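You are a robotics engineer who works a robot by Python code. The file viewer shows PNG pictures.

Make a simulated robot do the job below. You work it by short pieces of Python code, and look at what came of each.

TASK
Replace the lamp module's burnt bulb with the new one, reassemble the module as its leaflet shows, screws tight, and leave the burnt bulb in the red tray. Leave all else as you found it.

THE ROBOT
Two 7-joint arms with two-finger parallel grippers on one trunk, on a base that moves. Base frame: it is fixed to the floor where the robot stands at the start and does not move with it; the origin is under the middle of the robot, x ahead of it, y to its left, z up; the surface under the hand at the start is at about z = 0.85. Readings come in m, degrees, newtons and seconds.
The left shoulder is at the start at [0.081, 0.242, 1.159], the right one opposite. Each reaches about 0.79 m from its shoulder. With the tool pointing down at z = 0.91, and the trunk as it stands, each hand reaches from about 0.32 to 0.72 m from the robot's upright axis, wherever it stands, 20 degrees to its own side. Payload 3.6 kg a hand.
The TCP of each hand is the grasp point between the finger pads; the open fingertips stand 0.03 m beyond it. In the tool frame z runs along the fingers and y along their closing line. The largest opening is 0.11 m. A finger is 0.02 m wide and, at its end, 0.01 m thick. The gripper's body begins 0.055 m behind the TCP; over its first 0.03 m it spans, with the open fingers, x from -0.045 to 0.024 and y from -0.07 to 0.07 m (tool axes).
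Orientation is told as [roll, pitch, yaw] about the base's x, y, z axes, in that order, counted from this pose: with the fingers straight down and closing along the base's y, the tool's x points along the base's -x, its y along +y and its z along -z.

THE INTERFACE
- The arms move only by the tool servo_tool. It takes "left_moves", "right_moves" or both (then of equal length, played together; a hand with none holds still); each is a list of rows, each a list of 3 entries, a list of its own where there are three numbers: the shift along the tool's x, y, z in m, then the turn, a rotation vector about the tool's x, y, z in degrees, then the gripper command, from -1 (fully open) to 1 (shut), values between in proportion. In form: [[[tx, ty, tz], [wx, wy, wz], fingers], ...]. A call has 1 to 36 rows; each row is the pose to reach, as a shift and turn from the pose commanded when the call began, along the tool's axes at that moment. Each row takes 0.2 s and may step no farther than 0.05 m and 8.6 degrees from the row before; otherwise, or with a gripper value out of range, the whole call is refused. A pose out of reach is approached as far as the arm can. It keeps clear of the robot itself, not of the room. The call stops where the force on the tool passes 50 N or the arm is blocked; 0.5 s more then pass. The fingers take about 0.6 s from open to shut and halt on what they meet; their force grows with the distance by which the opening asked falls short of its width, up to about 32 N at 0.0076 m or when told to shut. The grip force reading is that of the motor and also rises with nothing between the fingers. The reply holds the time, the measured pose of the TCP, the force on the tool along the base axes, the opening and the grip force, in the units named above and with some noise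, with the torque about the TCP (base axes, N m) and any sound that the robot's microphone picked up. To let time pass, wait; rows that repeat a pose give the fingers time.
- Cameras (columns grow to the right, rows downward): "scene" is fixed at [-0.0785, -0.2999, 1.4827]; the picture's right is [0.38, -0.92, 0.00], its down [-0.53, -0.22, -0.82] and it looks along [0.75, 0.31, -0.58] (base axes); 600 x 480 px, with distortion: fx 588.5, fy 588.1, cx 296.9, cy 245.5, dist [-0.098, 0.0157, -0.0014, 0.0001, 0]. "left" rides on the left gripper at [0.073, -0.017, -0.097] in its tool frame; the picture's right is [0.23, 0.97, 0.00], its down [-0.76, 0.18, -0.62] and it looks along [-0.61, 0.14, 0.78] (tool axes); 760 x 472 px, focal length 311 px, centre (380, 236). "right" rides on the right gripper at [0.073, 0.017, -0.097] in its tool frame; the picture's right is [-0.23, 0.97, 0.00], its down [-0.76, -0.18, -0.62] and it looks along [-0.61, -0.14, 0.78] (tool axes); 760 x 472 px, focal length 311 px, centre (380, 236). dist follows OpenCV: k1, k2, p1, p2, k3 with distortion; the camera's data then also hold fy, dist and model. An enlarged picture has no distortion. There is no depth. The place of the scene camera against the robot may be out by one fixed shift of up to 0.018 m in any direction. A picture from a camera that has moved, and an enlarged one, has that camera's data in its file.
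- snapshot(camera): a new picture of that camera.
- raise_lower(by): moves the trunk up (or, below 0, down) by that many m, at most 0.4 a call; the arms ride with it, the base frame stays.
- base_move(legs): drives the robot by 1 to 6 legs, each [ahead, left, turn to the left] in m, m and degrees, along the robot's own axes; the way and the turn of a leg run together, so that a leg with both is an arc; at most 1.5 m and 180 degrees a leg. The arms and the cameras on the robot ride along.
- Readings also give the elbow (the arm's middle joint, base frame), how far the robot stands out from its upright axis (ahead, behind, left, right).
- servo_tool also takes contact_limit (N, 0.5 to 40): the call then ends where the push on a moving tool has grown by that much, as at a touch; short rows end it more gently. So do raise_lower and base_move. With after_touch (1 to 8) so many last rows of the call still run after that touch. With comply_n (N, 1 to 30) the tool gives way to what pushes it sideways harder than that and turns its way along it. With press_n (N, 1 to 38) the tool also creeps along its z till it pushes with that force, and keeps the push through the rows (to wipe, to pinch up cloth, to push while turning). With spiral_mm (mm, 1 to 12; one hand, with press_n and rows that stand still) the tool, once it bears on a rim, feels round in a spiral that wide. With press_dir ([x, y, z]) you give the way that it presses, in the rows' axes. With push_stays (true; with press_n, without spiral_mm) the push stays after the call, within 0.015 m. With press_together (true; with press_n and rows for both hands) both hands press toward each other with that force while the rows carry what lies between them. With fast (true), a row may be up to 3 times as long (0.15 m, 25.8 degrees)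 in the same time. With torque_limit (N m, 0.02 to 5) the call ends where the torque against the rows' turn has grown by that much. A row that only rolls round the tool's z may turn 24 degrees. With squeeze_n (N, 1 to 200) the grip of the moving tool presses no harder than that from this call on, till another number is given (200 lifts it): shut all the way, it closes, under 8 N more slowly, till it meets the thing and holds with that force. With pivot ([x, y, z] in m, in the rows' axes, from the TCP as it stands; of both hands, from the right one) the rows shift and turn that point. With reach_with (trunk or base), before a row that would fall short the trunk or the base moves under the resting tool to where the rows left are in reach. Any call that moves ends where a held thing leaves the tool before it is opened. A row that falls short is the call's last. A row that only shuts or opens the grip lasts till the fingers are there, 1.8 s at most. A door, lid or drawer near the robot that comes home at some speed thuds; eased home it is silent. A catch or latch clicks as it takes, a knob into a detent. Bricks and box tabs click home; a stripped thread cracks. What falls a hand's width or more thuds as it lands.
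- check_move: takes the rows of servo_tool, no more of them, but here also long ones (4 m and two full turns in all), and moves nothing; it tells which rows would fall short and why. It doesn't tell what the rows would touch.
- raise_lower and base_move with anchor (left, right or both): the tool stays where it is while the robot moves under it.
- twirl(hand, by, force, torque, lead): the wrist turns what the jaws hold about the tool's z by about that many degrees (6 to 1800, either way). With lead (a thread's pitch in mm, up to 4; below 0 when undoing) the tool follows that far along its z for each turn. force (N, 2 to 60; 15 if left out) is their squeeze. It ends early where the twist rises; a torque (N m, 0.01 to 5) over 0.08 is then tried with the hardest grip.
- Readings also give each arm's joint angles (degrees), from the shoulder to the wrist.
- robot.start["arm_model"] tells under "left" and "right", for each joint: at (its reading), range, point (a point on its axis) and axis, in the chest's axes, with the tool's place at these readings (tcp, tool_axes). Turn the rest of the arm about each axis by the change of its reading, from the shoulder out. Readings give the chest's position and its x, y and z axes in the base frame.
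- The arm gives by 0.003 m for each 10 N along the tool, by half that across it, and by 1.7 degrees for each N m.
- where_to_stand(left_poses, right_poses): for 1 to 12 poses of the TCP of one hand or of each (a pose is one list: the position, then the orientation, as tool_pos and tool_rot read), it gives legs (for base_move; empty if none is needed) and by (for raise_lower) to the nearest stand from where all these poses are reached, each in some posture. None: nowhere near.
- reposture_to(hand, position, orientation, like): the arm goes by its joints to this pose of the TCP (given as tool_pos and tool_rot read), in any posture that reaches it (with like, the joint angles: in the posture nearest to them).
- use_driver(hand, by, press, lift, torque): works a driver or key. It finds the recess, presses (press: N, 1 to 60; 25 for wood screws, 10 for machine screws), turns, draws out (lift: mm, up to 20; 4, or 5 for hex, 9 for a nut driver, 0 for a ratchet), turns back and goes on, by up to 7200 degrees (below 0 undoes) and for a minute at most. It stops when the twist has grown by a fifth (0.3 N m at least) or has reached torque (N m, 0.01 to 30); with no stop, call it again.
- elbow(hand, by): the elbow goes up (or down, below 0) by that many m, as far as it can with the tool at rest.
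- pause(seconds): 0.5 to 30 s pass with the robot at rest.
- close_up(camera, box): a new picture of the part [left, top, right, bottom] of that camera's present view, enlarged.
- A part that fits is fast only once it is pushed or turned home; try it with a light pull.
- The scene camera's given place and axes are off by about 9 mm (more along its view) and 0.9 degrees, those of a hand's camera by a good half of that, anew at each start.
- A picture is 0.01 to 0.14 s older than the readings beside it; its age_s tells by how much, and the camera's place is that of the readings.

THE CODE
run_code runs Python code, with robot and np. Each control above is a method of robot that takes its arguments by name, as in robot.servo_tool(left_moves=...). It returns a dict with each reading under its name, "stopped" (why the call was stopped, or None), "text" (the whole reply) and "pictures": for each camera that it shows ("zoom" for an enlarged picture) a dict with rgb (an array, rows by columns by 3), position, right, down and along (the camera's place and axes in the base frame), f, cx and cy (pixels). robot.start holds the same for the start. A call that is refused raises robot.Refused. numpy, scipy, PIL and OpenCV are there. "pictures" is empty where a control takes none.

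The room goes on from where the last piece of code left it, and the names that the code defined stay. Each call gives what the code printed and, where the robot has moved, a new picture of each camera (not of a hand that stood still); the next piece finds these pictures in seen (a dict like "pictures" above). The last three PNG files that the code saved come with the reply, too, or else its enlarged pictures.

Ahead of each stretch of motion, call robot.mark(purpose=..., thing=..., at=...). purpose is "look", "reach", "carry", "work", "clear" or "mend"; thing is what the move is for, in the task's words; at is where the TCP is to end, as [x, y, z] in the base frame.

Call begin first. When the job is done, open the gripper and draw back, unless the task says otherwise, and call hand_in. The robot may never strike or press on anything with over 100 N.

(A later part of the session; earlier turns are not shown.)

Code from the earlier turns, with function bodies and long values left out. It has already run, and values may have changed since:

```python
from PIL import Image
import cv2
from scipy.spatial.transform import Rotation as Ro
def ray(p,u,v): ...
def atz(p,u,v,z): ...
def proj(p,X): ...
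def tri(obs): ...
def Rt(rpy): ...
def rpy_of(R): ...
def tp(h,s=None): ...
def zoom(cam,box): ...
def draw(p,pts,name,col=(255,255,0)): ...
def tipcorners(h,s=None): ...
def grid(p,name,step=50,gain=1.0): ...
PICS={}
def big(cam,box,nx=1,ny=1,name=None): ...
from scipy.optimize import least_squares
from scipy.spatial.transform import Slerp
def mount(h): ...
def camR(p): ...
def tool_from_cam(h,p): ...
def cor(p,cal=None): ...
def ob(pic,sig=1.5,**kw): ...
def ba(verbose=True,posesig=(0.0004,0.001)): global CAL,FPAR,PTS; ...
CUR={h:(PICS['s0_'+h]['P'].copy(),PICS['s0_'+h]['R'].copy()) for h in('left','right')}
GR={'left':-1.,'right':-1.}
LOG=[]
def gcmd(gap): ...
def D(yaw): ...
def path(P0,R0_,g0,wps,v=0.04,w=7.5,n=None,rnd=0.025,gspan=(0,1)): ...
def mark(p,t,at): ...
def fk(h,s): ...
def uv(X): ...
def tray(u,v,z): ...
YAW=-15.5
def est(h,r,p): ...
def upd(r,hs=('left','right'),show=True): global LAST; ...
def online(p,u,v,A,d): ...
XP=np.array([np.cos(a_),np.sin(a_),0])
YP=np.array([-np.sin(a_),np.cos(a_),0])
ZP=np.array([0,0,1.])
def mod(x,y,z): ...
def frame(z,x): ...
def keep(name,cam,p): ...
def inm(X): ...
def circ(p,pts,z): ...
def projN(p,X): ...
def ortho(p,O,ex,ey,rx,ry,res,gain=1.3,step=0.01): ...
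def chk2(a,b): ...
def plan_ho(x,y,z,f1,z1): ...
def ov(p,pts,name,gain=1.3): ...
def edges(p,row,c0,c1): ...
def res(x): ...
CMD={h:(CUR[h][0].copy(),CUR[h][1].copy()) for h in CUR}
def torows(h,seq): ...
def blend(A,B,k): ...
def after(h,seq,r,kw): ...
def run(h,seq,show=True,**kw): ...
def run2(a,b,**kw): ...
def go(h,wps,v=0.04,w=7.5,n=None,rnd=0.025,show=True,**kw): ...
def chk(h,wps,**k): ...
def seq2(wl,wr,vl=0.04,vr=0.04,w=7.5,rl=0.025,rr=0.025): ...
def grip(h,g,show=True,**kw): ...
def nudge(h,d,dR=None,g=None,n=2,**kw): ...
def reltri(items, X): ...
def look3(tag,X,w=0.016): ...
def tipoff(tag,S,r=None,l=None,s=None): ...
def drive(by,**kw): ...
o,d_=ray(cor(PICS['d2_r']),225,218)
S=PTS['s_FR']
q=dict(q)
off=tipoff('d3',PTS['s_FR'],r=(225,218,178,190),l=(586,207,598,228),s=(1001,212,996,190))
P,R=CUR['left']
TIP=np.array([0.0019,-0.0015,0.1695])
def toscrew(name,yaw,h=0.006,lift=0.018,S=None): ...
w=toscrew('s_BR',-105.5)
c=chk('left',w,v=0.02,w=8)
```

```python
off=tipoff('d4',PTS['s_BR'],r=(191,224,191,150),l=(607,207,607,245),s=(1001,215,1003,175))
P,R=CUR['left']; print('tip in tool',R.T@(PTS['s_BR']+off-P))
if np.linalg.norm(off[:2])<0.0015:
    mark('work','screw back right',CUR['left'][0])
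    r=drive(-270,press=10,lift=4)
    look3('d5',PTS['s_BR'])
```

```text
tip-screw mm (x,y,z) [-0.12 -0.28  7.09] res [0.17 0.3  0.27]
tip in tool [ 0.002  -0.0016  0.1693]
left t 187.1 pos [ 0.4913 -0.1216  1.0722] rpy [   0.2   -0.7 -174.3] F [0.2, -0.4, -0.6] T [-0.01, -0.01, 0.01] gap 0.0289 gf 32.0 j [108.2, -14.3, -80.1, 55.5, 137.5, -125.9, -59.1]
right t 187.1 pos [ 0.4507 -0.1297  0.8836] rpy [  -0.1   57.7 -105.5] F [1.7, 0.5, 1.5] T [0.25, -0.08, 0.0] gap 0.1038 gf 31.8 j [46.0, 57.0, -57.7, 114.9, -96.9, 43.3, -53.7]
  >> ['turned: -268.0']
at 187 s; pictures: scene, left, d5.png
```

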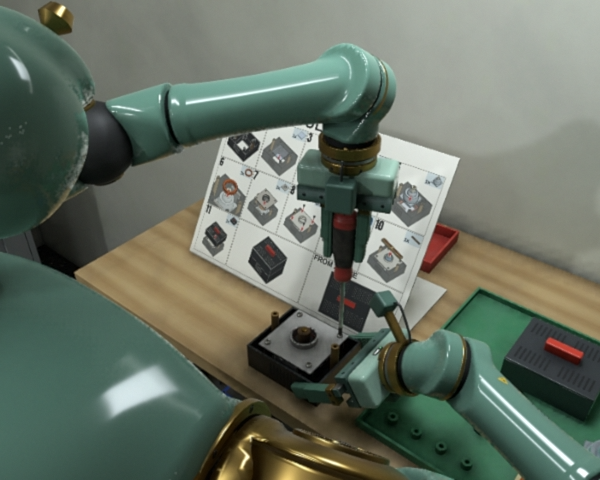

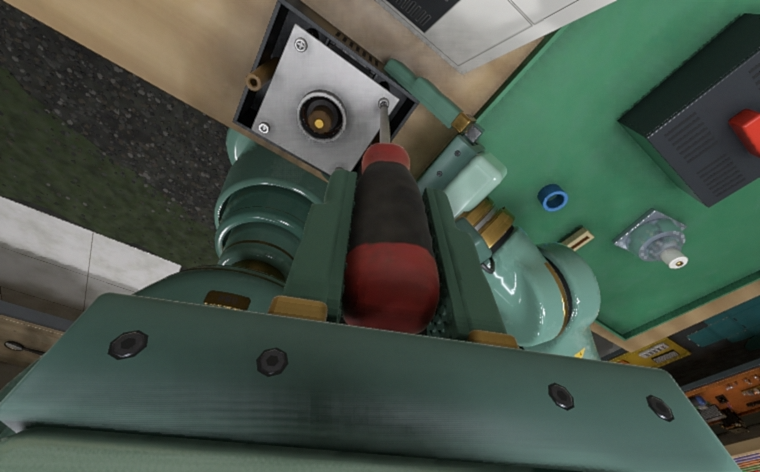

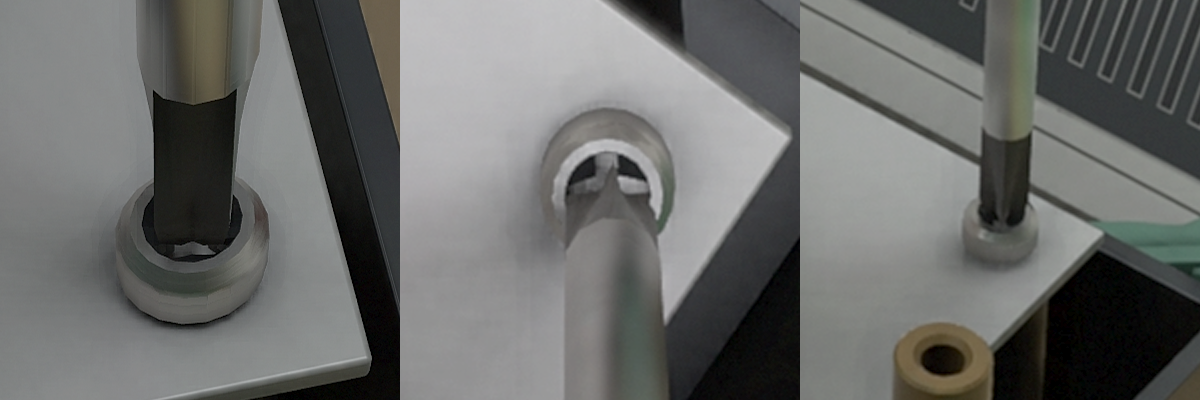

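```python
def toscrew(name,yaw,h=0.006,lift=0.016,S=None):
    S=PTS[name] if S is None else S
    P,R=CMD['left']; t0=P+R@TIP; R1=D(yaw); t1=S+[0,0,h]
    s_=Slerp([0,1],Ro.from_matrix([R,R1])); Rb=s_(0.95).as_matrix()
    zt=max(t0[2],0.909+lift)
    return [(np.array([t0[0],t0[1],zt])-R@TIP,R,None),(np.array([t1[0],t1[1],0.909+lift])-Rb@TIP,Rb,None),(t1-R1@TIP,R1,None)]
w=toscrew('s_BL',-125); c=chk('left',w,v=0.02,w=8); print(c)
if c.startswith('every'):
    mark('reach','screw back left',w[-1][0])
    r=go('left',w,v=0.015,w=8,rnd=0.008)
    look3('d6',PTS['s_BR']); look3('d7',PTS['s_BL'])
```

```text
every row is in reach
left t 189.6 pos [ 0.5099 -0.0522  1.0781] rpy [   0.    -0.3 -125. ] F [0.2, 0.5, -0.3] T [0.02, -0.01, -0.02] gap 0.0289 gf 32.4 j [114.6, -1.2, -89.6, 67.7, 143.1, -117.3, -16.1]
   err mm left [ 0.5  2.4 -0.7]
at 190 s; pictures: scene, left, d6.png, d7.png
```

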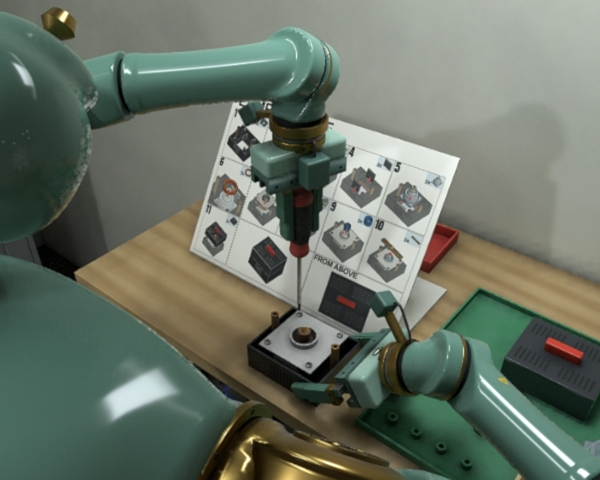

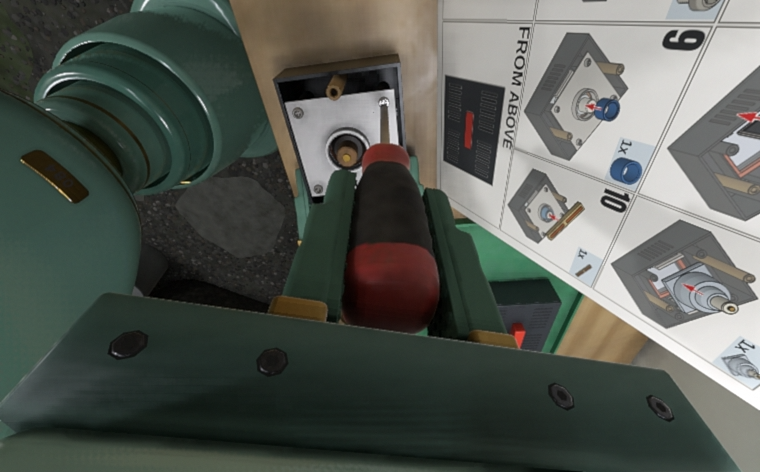

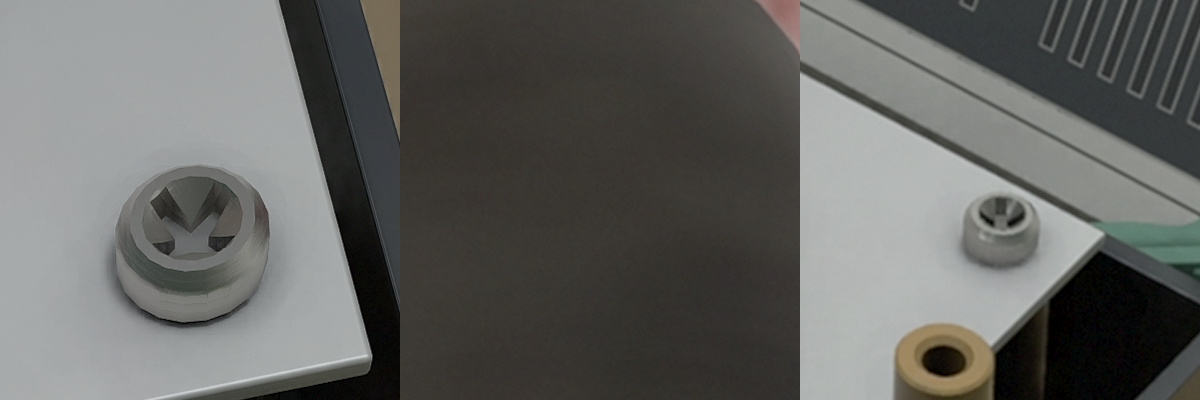

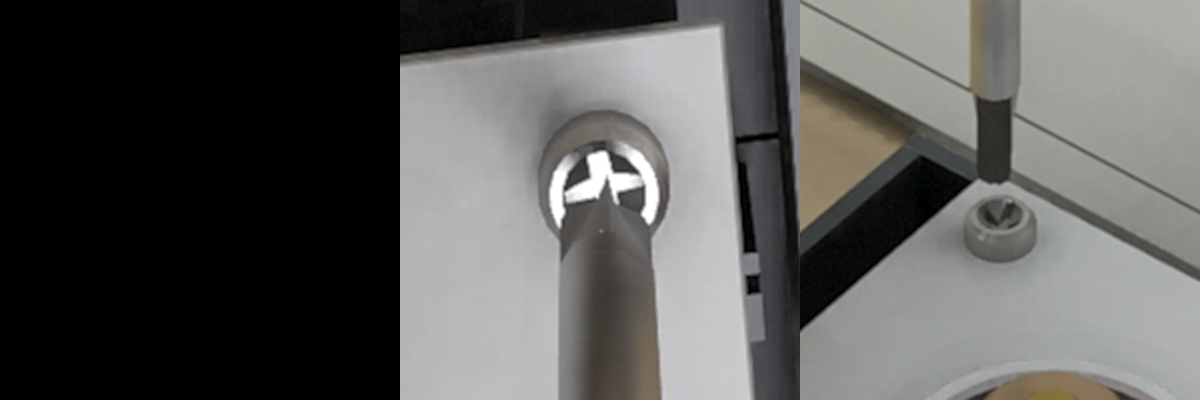

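```python
off=tipoff('d7',PTS['s_BL'],l=(604,193,606,207),s=(1000,213,994,180))
P,R=CUR['left']; print('tip in tool',R.T@(PTS['s_BL']+off-P))
if np.linalg.norm(off[:2])>0.0014: r=nudge('left',-0.7*np.array([off[0],off[1],0]),n=1); look3('d8',PTS['s_BL'])
else:
    mark('work','screw back left',CUR['left'][0])
    r=drive(-180,press=10,lift=4)
    look3('d8',PTS['s_BL'])
```

```text
tip-screw mm (x,y,z) [0.02 0.67 5.11] res [0.2 0.2]
tip in tool [ 0.0013 -0.0008  0.1696]
left t 218.3 pos [ 0.5107 -0.0502  1.071 ] rpy [  0.8  -0.6 150. ] F [0.5, 0.7, -1.6] T [-0.01, 0.0, 0.01] gap 0.0289 gf 32.2 j [102.3, -2.4, -72.1, 68.1, 138.1, -136.9, -87.9]
right t 218.3 pos [ 0.4502 -0.1287  0.8834] rpy [  -0.1   58.2 -105.5] F [0.3, -0.1, 0.9] T [0.23, -0.17, 0.1] gap 0.1038 gf 32.2 j [45.8, 57.2, -57.4, 115.3, -96.6, 42.9, -53.7]
  >> ['turned: -179.0']
at 218 s; pictures: scene, left, d8.png
```

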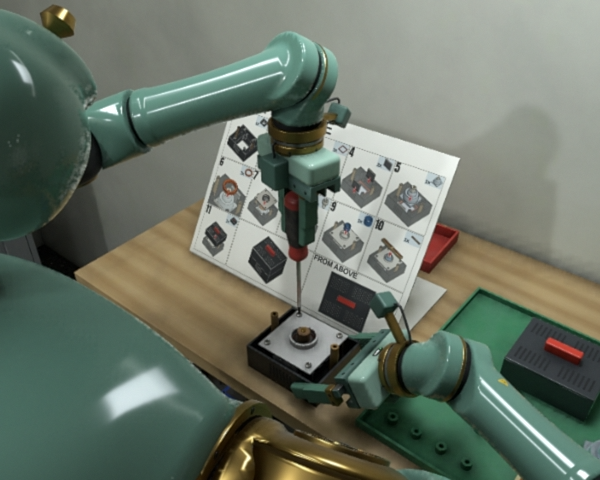

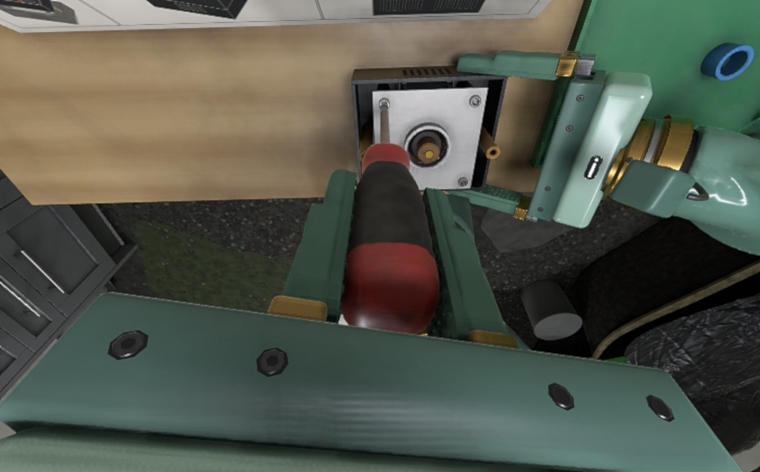

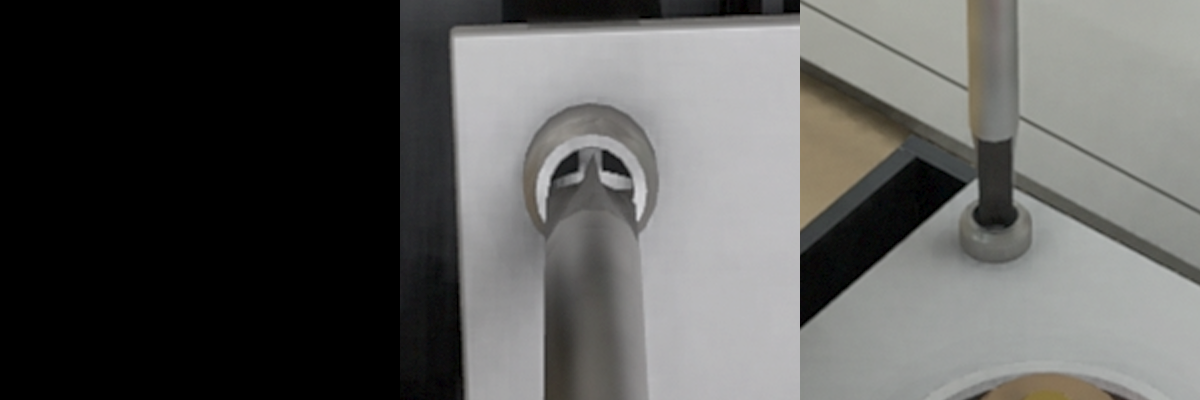

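```python
S=PTS['s_FL']+0.0005*YP
w=toscrew('s_FL',150,S=S); c=chk('left',w,v=0.02,w=8); print(c)
if c.startswith('every'):
    mark('reach','screw front left',w[-1][0])
    r=go('left',w,v=0.015,w=8,rnd=0.008)
    look3('d9',PTS['s_BL']); look3('d10',PTS['s_FL'])
```

```text
every row is in reach
left t 220.4 pos [ 0.4382 -0.0322  1.0782] rpy [ -0.2  -0.  149.8] F [-0.5, 0.2, -1.3] T [-0.01, -0.05, 0.03] gap 0.0289 gf 31.8 j [108.9, 6.3, -80.0, 91.1, 143.4, -125.8, -79.5]
   err mm left [ 0.2  0.6 -0.6]
at 220 s; pictures: scene, left, d9.png, d10.png
```

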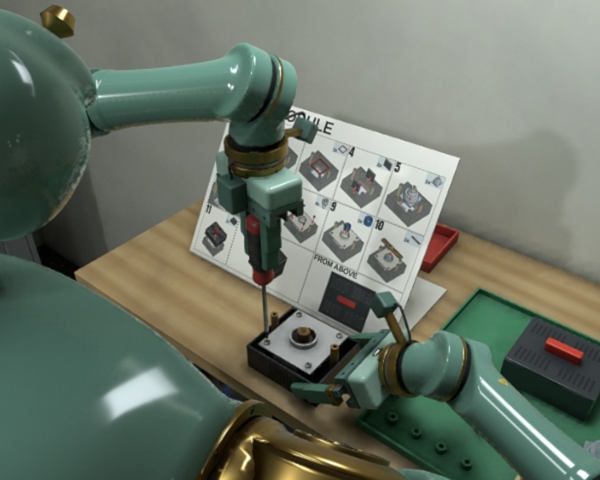

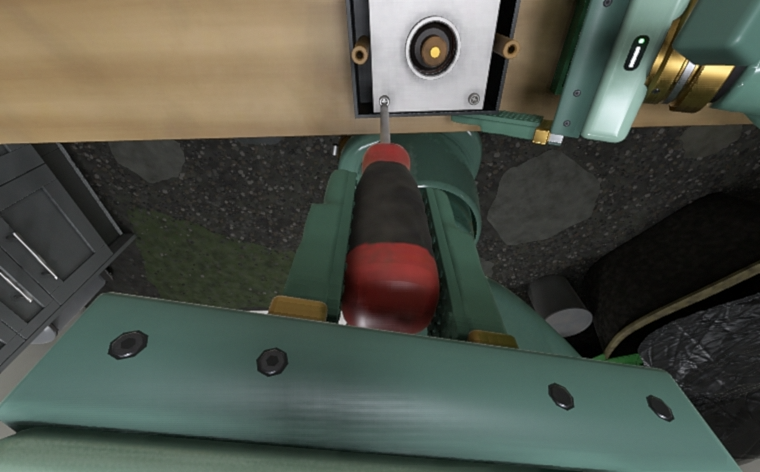

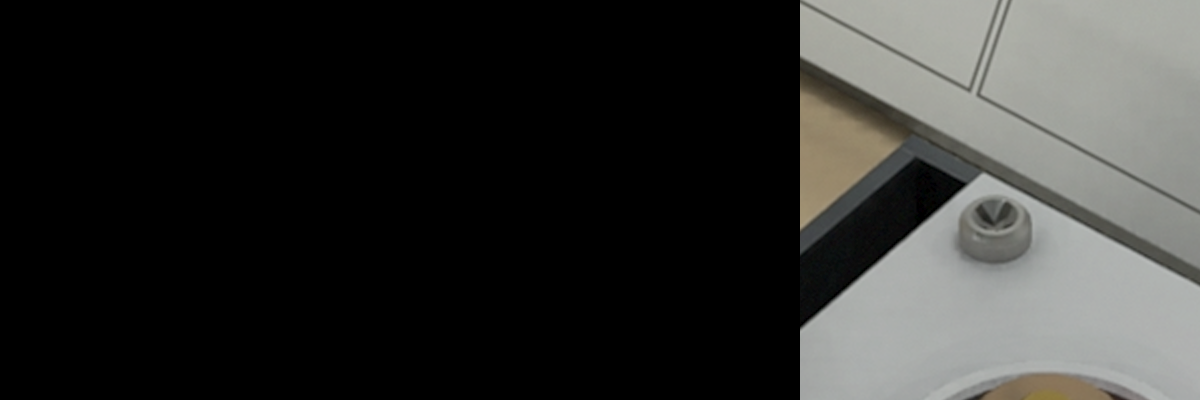

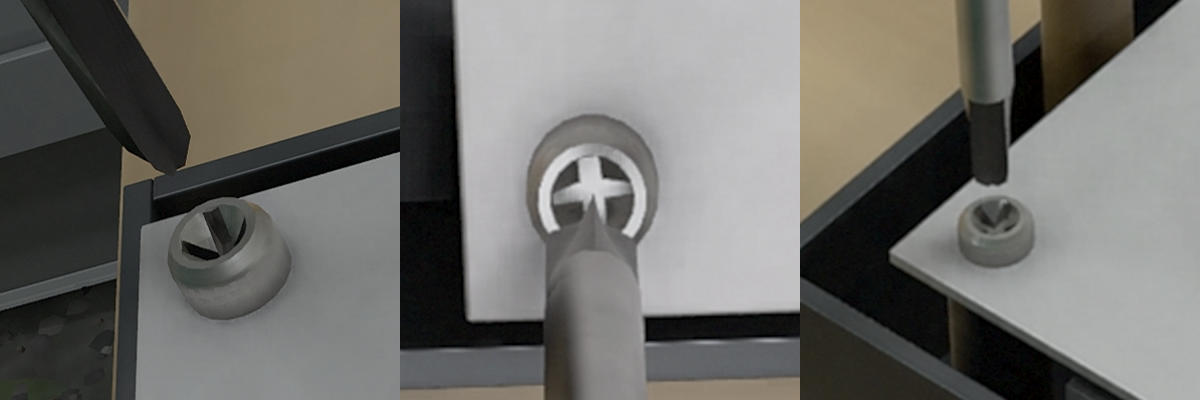

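```python
def shift(a,b,box):
    x0,y0,x1,y1=box; A=cv2.cvtColor(a,cv2.COLOR_RGB2GRAY).astype(np.float32); B=cv2.cvtColor(b,cv2.COLOR_RGB2GRAY).astype(np.float32)
    m=cv2.matchTemplate(B[y0-14:y1+14,x0-14:x1+14],A[y0:y1,x0:x1],cv2.TM_CCOEFF_NORMED); j,i=np.unravel_index(m.argmax(),m.shape)
    f=lambda a,b,c:0.5*(a-c)/(a-2*b+c)
    return np.round([i-14+f(*m[j,i-1:i+2]),j-14+f(*m[j-1:j+2,i]),m.max()],2)
a,b=PICS['d7_s']['rgb'],PICS['d9_s']['rgb']
print('BL wall',shift(a,b,(60,120,165,215)),'head',shift(a,b,(155,205,245,275)))
a,b=PICS['d4_s']['rgb'],PICS['d6_s']['rgb']
print('BR corner',shift(a,b,(255,205,330,290)),'head',shift(a,b,(155,205,245,275)))
im=np.hstack([PICS[n]['rgb'][150:290,130:270] for n in('d7_s','d9_s','d4_s','d6_s')])
Image.fromarray(cv2.resize(im,None,fx=2.2,fy=2.2,interpolation=cv2.INTER_CUBIC)).save('a.png')
z=big('right',[354,0,480,78],name='p26_r'); grid(z,'b.png',gain=1.2)
im=cv2.resize(PICS['p25_r']['rgb'][0:180,378:668],(760,472),interpolation=cv2.INTER_CUBIC); Image.fromarray(np.clip(im*1.2,0,255).astype(np.uint8)).save('c.png')
off=tipoff('d10',PTS['s_FL'],r=(213,231,172,163),l=(592,196,592,222),s=(995,216,990,181))
```

```text
BL wall [-1.69 -0.6   0.98] head [-4.31  0.84  0.95]
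BR corner [1.02 0.01 1.  ] head [ 1.19 -4.16  0.81]
tip-screw mm (x,y,z) [-0.12  0.17  5.64] res [0.09 0.15 0.17]
at 220 s; pictures: a.png, b.png, c.png
```

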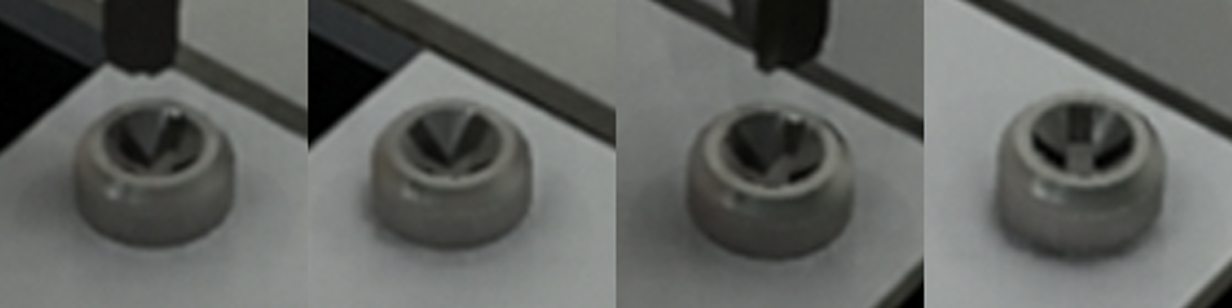

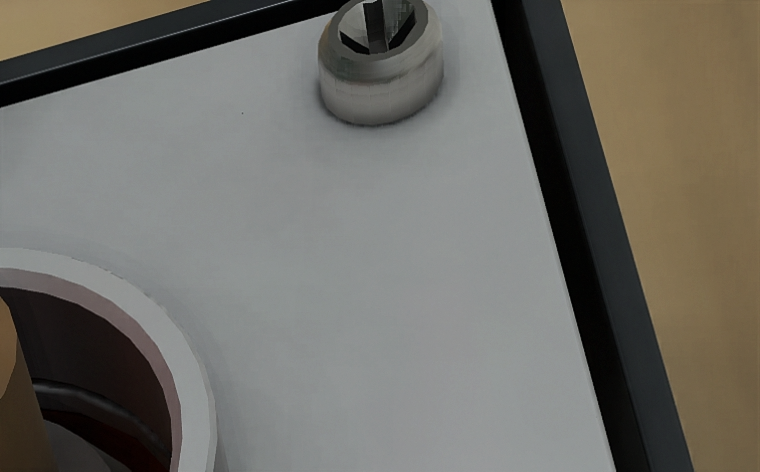

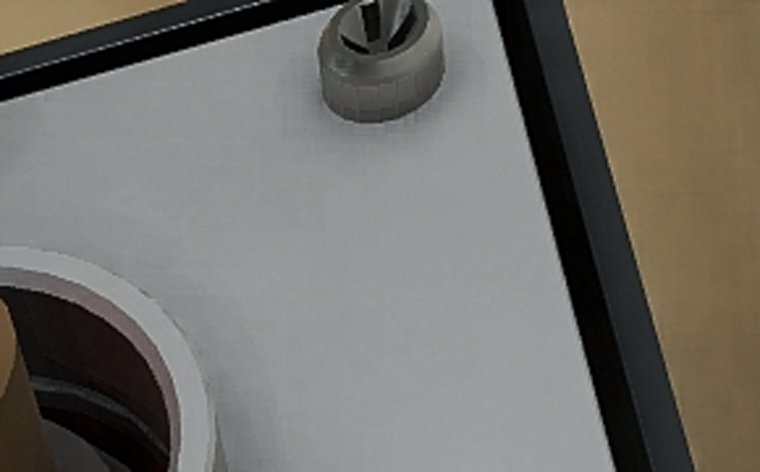

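```python
mark('work','screw front left',CUR['left'][0])
r=drive(-240,press=10,lift=4)
look3('d11',PTS['s_FL'])
```

```text
left t 266.4 pos [ 0.4391 -0.0321  1.071 ] rpy [-0.1 -1.1 31. ] F [-0.2, 0.3, -1.8] T [0.0, 0.0, -0.03] gap 0.0289 gf 31.7 j [146.2, -2.9, -125.5, 91.7, 162.2, -74.4, 117.7]
right t 266.4 pos [ 0.4501 -0.1285  0.8836] rpy [  -0.    58.  -105.4] F [-0.5, -0.2, 0.0] T [0.19, -0.07, -0.05] gap 0.1038 gf 32.0 j [45.7, 57.0, -57.5, 114.9, -96.5, 42.9, -54.1]
  >> ['turned: -239.0']
at 266 s; pictures: scene, left, d11.png
```

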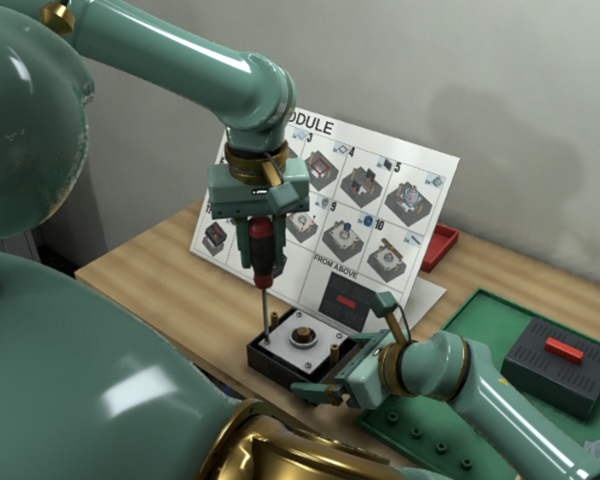

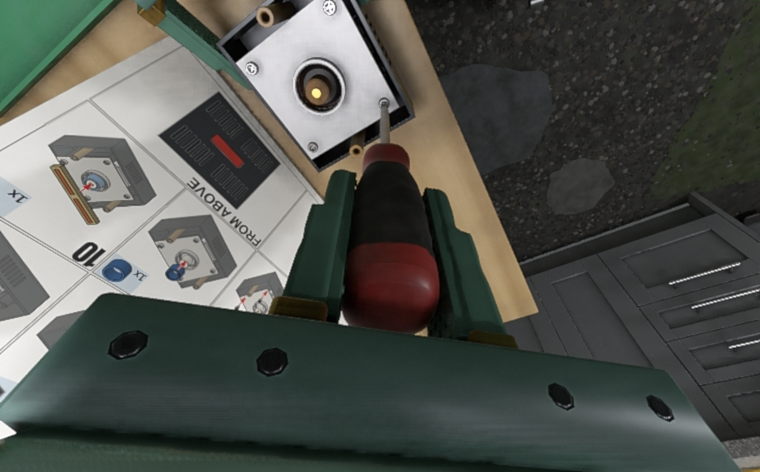

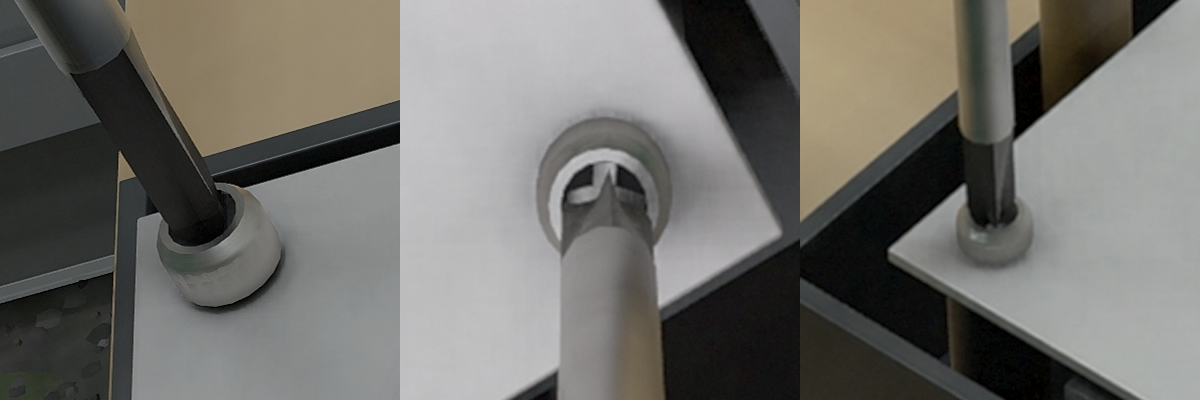

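```python
Pl,Rl=CMD['left']; Pr,Rr=CMD['right']
park=mod(-0.01,0.235,1.065)
wl=[(Pl+[0,0,0.028],None,None),(mod(-0.03,0.09,1.10),D(15),None),(park,D(-55),None)]
hov=PTS['s_FR']+[0,0,0.03+0.012]+0.0005*YP
RV=D(YAW-90)
wr=[(Pr-0.03*YP+[0,0,0.03],None,None),(mod(-0.01,-0.10,0.965),Slerp([0,1],Ro.from_matrix([Rr,RV]))(0.3).as_matrix(),gcmd(0.08)),(hov+[0,0,0.02],RV,gcmd(0.025)),(hov,RV,gcmd(0.018))]
GR['right']=-1
a,b=seq2(wl,wr,vl=0.025,vr=0.025,rl=0.012,rr=0.015); c=chk2(a,b); print(len(a),c)
for (P,R,g),(Q,_,_) in zip(b,a):
    gap=(1-g)*0.055
    print(inm(P+R@[0,0,0.03]).round(3),round(gap,3),inm(Q).round(3))
GR['right']=1
```

```text
14 every row is in reach
[ 0.001 -0.039  0.874] 0.11 [-0.037  0.036  1.085]
[ 0.001 -0.053  0.889] 0.11 [-0.036  0.047  1.099]
[-0.001 -0.063  0.904] 0.105 [-0.032  0.071  1.1  ]
[-0.005 -0.07   0.919] 0.095 [-0.03   0.093  1.099]
[-0.008 -0.077  0.935] 0.085 [-0.027  0.109  1.095]
[-0.012 -0.076  0.941] 0.075 [-0.025  0.125  1.092]
[-0.016 -0.069  0.939] 0.067 [-0.023  0.14   1.088]
[-0.02  -0.063  0.938] 0.059 [-0.021  0.155  1.084]
[-0.024 -0.056  0.937] 0.051 [-0.019  0.171  1.08 ]
[-0.027 -0.049  0.936] 0.043 [-0.017  0.186  1.077]
[-0.031 -0.043  0.935] 0.034 [-0.015  0.202  1.073]
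[-0.035 -0.037  0.934] 0.026 [-0.012  0.217  1.069]
[-0.036 -0.035  0.922] 0.02 [-0.011  0.23   1.066]
[-0.036 -0.035  0.915] 0.018 [-0.01   0.235  1.065]
at 266 s; pictures: scene
```

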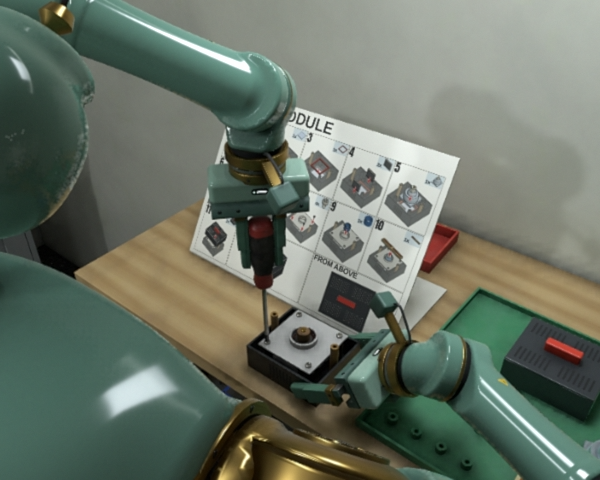

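```python
mark('clear','base of the lamp module',Pr-0.03*YP+[0,0,0.03])
grip('right',-1,show=False)
mark('reach','screw front right',hov)
r=run2(a,b)
def rz(tag,X,w=130,cam='right',gain=None):
    p=keep('tmp',cam,robot.snapshot(camera=cam)['pictures'][cam]); u,v=proj(cor(p),X)
    W,H=(760,472) if cam!='scene' else (600,480); hw=w/2; hh=hw*H/W
    u=np.clip(u,hw,W-hw); v=np.clip(v,hh,H-hh)
    z=big(cam,[u-hw,v-hh,u+hw,v+hh],name=tag); g=(255*(z['rgb']/255.)**0.75).astype(np.uint8).copy()
    u,v=proj(cor(z),X); cv2.drawMarker(g,(int(round(u)),int(round(v))),(255,255,0),cv2.MARKER_CROSS,7,1)
    Image.fromarray(g).save(tag+'.png'); print(tag,'predicted pixel',round(u,1),round(v,1)); return z
z=rz('e1',PTS['s_FR']+[0,0,0.0009],w=160)
c=big('scene',[245,295,370,395],name='p27_s_mod'); grid(c,'c.png',gain=1.2)
```

```text
left t 270.4 pos [0.5151 0.1528 1.0665] rpy [  0.3   0.2 -54.9] F [-0.7, -0.7, -0.4] T [0.01, -0.02, -0.01] gap 0.0289 gf 32.0 j [119.8, 32.7, -100.0, 93.8, 142.0, -109.7, 40.0]
right t 270.4 pos [ 0.4207 -0.1006  0.9457] rpy [   0.3    0.3 -105.5] F [-1.5, -0.7, -0.6] T [0.16, -0.14, -0.04] gap 0.1036 gf 31.2 j [92.0, 32.2, -85.3, 116.2, -133.7, 114.0, -28.6]
   err mm left [-3.   0.5  1.5]
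   err mm right [-0.5  0.9  0.7]
e1 predicted pixel 381.1 237.7
at 270 s; pictures: scene, right, left, e1.png, c.png
```

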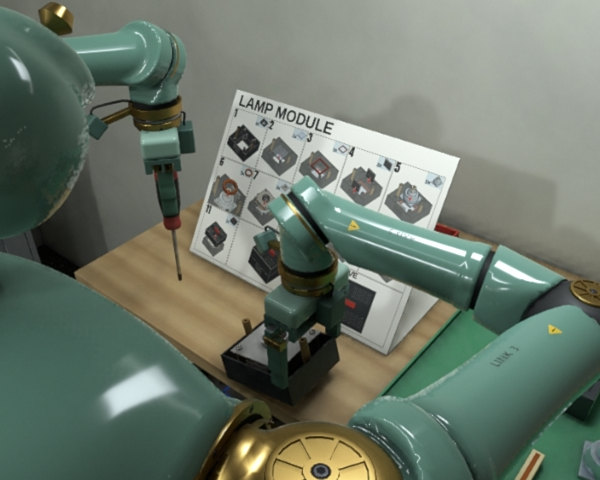

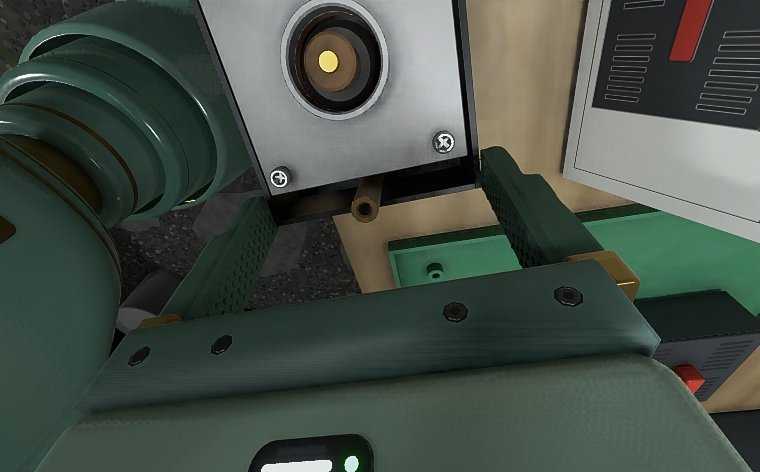

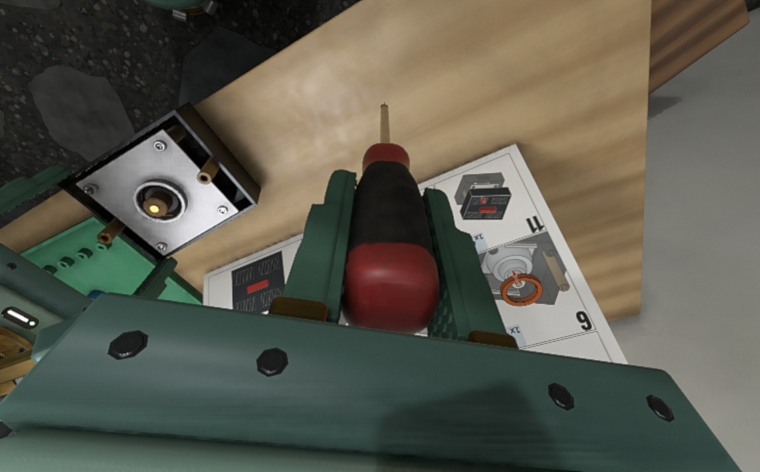

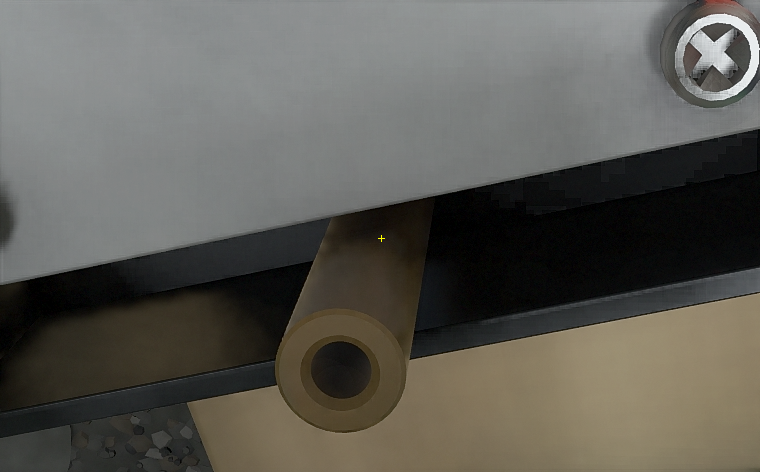

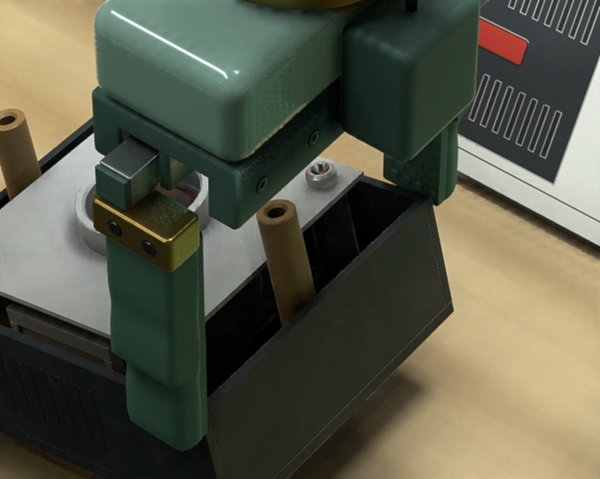

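```python
for c in('left','right','scene'): keep('p27_'+c,c,seen[c])
a=big('left',[40,90,290,280],name='p27_l'); grid(a,'a.png',gain=1.4)
b=big('right',[180,0,560,250],name='p27_r'); grid(b,'b.png',gain=1.5)
c=big('scene',[210,305,350,417],name='p27_s'); grid(c,'c.png',gain=1.8)
print(LOG[-1])
```

```text
time: 270.4
left_tool_pos: [0.5152, 0.1535, 1.0664]
left_tool_rot: [0.3, 0.2, -54.9]
left_ft_force: [-0.7, -0.7, -0.4]
left_torque: [0.01, -0.02, -0.01]
left_finger_gap: 0.0289
left_grip_force: 32.0
left_joint angles: [119.8, 32.7, -100.0, 93.8, 142.0, -109.7, 40.0]
left_elbow: [0.3453, 0.3863, 1.2448]
right_tool_pos: [0.4215, -0.1006, 0.9455]
right_tool_rot: [0.3, 0.3, -105.5]
right_ft_force: [-1.5, -0.7, -0.6]
right_torque: [0.16, -0.14, -0.04]
right_finger_gap: 0.1036
right_grip_force: 31.2
right_joint angles: [92.0, 32.2, -85.3, 116.2, -133.7, 114.0, -28.6]
right_elbow: [0.3592, -0.3838, 1.1226]
left joints allow a turn about the tool's z of: [250.0, -160.0]
right joints allow a turn about the tool's z of: [220.0, -150.0]
trunk travel left (down, up): [-0.275, 0.488]
robot x, y, heading: [0.0033, 0.0002, -0.1]
stands out: [0.575, 0.27, 0.455, 0.445]
chest position: [0.0621, -0.0, 1.1615]
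chest axes: [[0.9851, 0.0001, -0.1718], [0.0, 1.0, 0.0001], [0.1718, -0.0001, 0.9851]]
at 270 s; pictures: a.png, b.png, c.png
```

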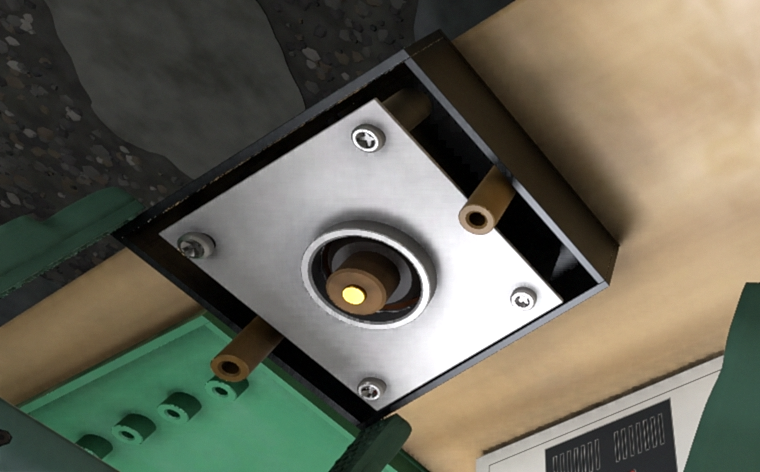

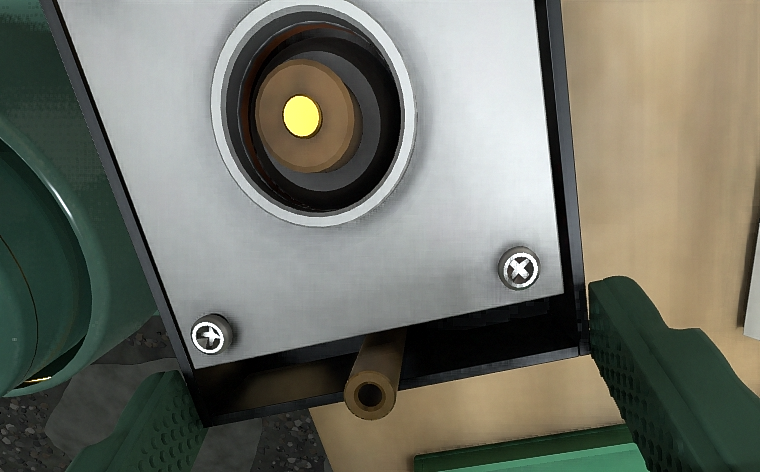

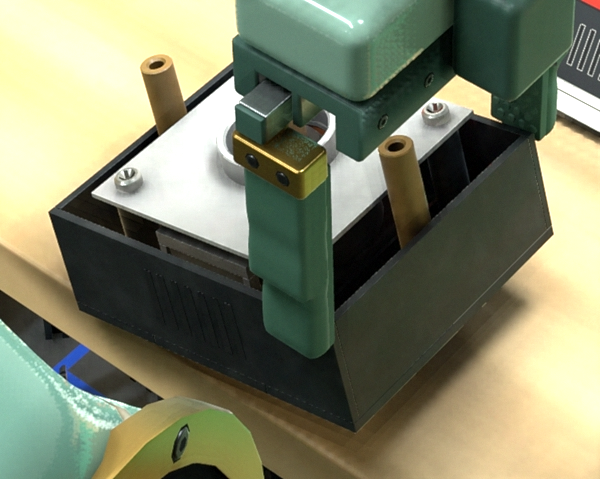

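```python
# module model in its own frame (origin: centre of the underside)
MODEL={'bulbtop':(0,0,0.0692),'post_L':(0,0.0522,0.0695),'post_R':(0,-0.0522,0.0695)}
for n,sx,sy in(('FL',-1,1),('FR',-1,-1),('BL',1,1),('BR',1,-1)):
    MODEL['s_'+n]=(sx*0.0359,sy*0.0359,0.0532); MODEL['pl_'+n]=(sx*0.0448,sy*0.045,0.050); MODEL['r_'+n]=(sx*0.0516,sy*0.0617,0.042); MODEL['b_'+n]=(sx*0.0516,sy*0.0617,0.0003)
MODEL={k:np.array(v) for k,v in MODEL.items()}
RM0=np.stack([XP,YP,ZP],1)
def fitmod(obs,flat=True,show=True):
    def pose(x):
        if flat: return mod(x[0],x[1],0.85),RM0@Ro.from_rotvec([0,0,x[2]]).as_matrix()
        return mod(x[0],x[1],0.85+x[3]),RM0@Ro.from_rotvec([x[4],x[5],x[2]]).as_matrix()
    def res(x):
        O,Rm=pose(x); r=[]
        for pic,d in obs.items():
            q=cor(PICS[pic])
            for k,(u,v) in d.items():
                X=O+Rm@MODEL[k]; r+=list((proj(q,X)-(u,v))*((X-q['position'])@q['along'])/q['f']*1e3)
        return np.array(r)
    s=least_squares(res,np.zeros(3 if flat else 6),x_scale=0.001)
    O,Rm=pose(s.x)
    if show: print('module',inm(O),'turn',Ro.from_matrix(RM0.T@Rm).as_rotvec(degrees=True).round(2),'rms mm',np.sqrt((s.fun**2).mean()).round(2))
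    return O,Rm
O,Rm=fitmod({'p27_l':dict(post_L=(477,218),post_R=(230,367),bulbtop=(352,296),pl_FL=(376,99),pl_BL=(563,302),pl_FR=(159,233),r_BL=(608,286),r_FL=(404,50),b_FL=(440,29),b_BL=(620,246),r_FR=(110,234)),
 'p27_r':dict(post_R=(370,395),bulbtop=(301,116),pl_FR=(196,369),pl_BR=(564,293),r_FR=(205,428),r_BR=(589,355)),
 'p27_s':dict(post_L=(156,64),post_R=(396,146),pl_FL=(92,191),pl_BR=(473,110),r_FL=(49,211),r_FR=(335,313),r_BR=(536,136),b_FR=(356,430),b_BR=(552,232),b_FL=(79,308))},flat=False)
for k in('b_FL','b_BL','b_FR','b_BR','r_FR','r_BR'): print(k,inm(O+Rm@MODEL[k]))
P,R=CUR['right']; print('tip centre in module',Rm.T@(P+R@[0,0,0.03]-O))
print('table edge',inm(atz(cor(PICS['p27_l']),512,0,0.85)),inm(atz(cor(PICS['p27_r']),310,408,0.85)),inm(atz(cor(PICS['p18_l']),577,300,0.85)))
```

```text
module [-0.0348  0.0088  0.8641] turn [-13.85   0.35  -0.62] rms mm 0.89
b_FL [-0.0858  0.0693  0.8498]
b_BL [0.0174 0.0681 0.8493]
b_FR [-0.087  -0.0505  0.8794]
b_BR [ 0.0162 -0.0517  0.8789]
r_FR [-0.0867 -0.0405  0.9199]
r_BR [ 0.0165 -0.0417  0.9194]
tip centre in module [-0.0011 -0.0545  0.0397]
table edge [-0.0812  0.1005  0.85  ] [-0.0805 -0.086   0.85  ] [-0.0812 -0.0166  0.85  ]
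at 270 s; pictures: none, as the robot has not moved
```

```python
P,R=CMD['right']; Pm=Rm.T@(P-O); Rrel=Rm.T@R
E=O+Rm@np.array([0,0.0617,0.0003]); rv=Ro.from_matrix(RM0.T@Rm).as_rotvec()
def tool_for(f,slide):
    Rn=RM0@Ro.from_rotvec([rv[0]*f,rv[1]*f,rv[2]*(1-slide)]).as_matrix()
    En=E*(1-slide)+mod(0.001,0.0617,E[2])*slide
    On=En-Rn@np.array([0,0.0617,0.0003]); return (On+Rn@Pm,Rn@Rrel,1.0)
seq=[tool_for(f,s) for f,s in[(0.9,0),(0.7,0),(0.48,0),(0.28,0),(0.13,0.02),(0.05,0.1),(0.02,0.3),(0.01,0.55),(0.0,0.8),(0,0.95),(0,1)]]
print([inm(s[0]).round(3) for s in seq]); print(robot.check_move(right_moves=torows('right',seq))['text'])
mark('mend','lamp module',seq[-1][0])
r=run('right',seq)
a=big('left',[40,90,290,280],name='p28_l'); grid(a,'a.png',gain=1.4)
b=big('right',[180,0,560,250],name='p28_r'); grid(b,'b.png',gain=1.5)
c=big('scene',[230,300,370,412],name='p28_s'); grid(c,'c.png',gain=1.8)
```

```text
[array([-0.036, -0.037,  0.943]), array([-0.036, -0.042,  0.937]), array([-0.036, -0.046,  0.931]), array([-0.036, -0.05 ,  0.926]), array([-0.036, -0.053,  0.921]), array([-0.033, -0.055,  0.919]), array([-0.025, -0.057,  0.918]), array([-0.016, -0.059,  0.918]), array([-0.007, -0.061,  0.918]), array([-0.002, -0.062,  0.918]), array([ 0.   , -0.062,  0.918])]
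every row is in reach
right t 273.0 pos [ 0.4494 -0.135   0.9191] rpy [   0.4   13.5 -104.9] F [-0.4, 2.0, 2.2] T [-0.12, -0.05, 0.06] gap 0.1035 gf 31.1 j [81.5, 44.4, -78.4, 116.8, -131.2, 97.2, -34.1]
   err mm right [0.9 1.6 1.5]
at 273 s; pictures: scene, right, a.png, b.png, c.png
```

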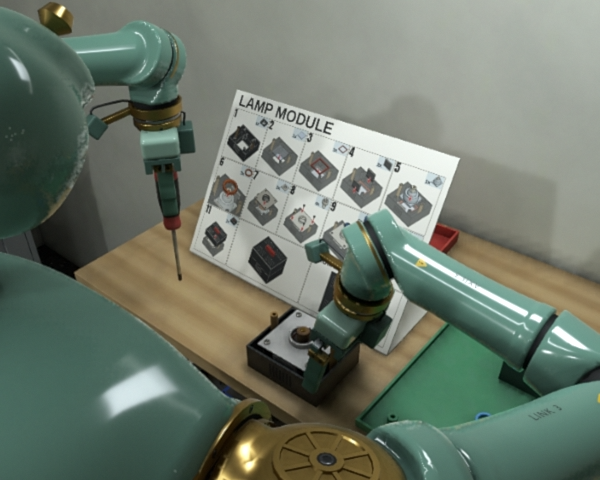

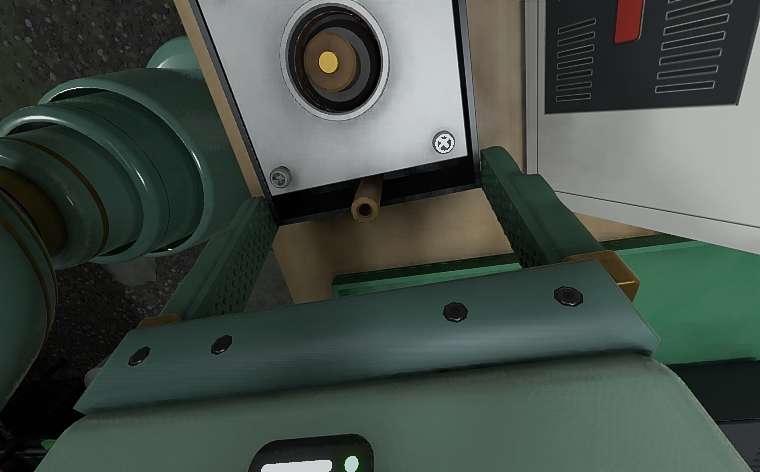

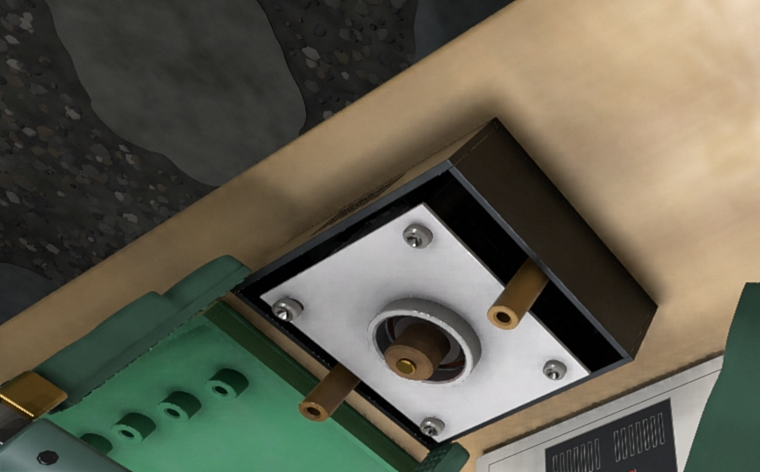

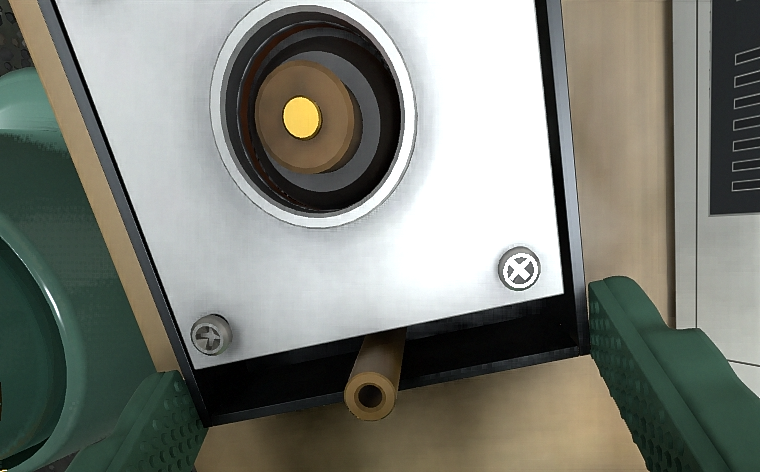

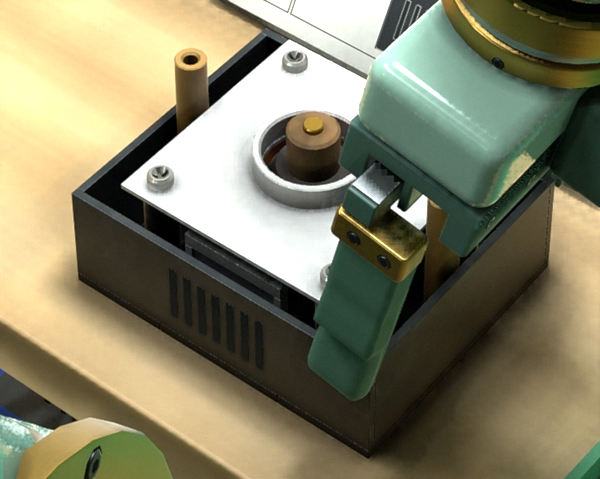

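```python
P,R=CMD['right']
mark('clear','lamp module',P+[0,0,0.048])
grip('right',-1,show=False)
r=go('right',[(P+[0,0,0.05],None,-1)],v=0.025)
c=big('scene',[230,300,370,412],name='p29_s'); grid(c,'c.png',gain=1.5)
b=big('right',[200,0,520,200],name='p29_r'); grid(b,'b.png',gain=1.2)
a=big('left',[90,120,270,280],name='p29_l'); grid(a,'a.png',gain=1.3)
```

```text
right t 275.6 pos [ 0.4502 -0.1348  0.9682] rpy [   0.4   13.5 -105. ] F [-1.0, 0.3, 0.0] T [-0.05, -0.02, -0.02] gap 0.1101 gf 0.0 j [87.5, 44.4, -76.2, 117.6, -127.1, 102.6, -35.2]
   err mm right [1.3 1.2 0. ]
at 276 s; pictures: scene, right, c.png, b.png, a.png
```

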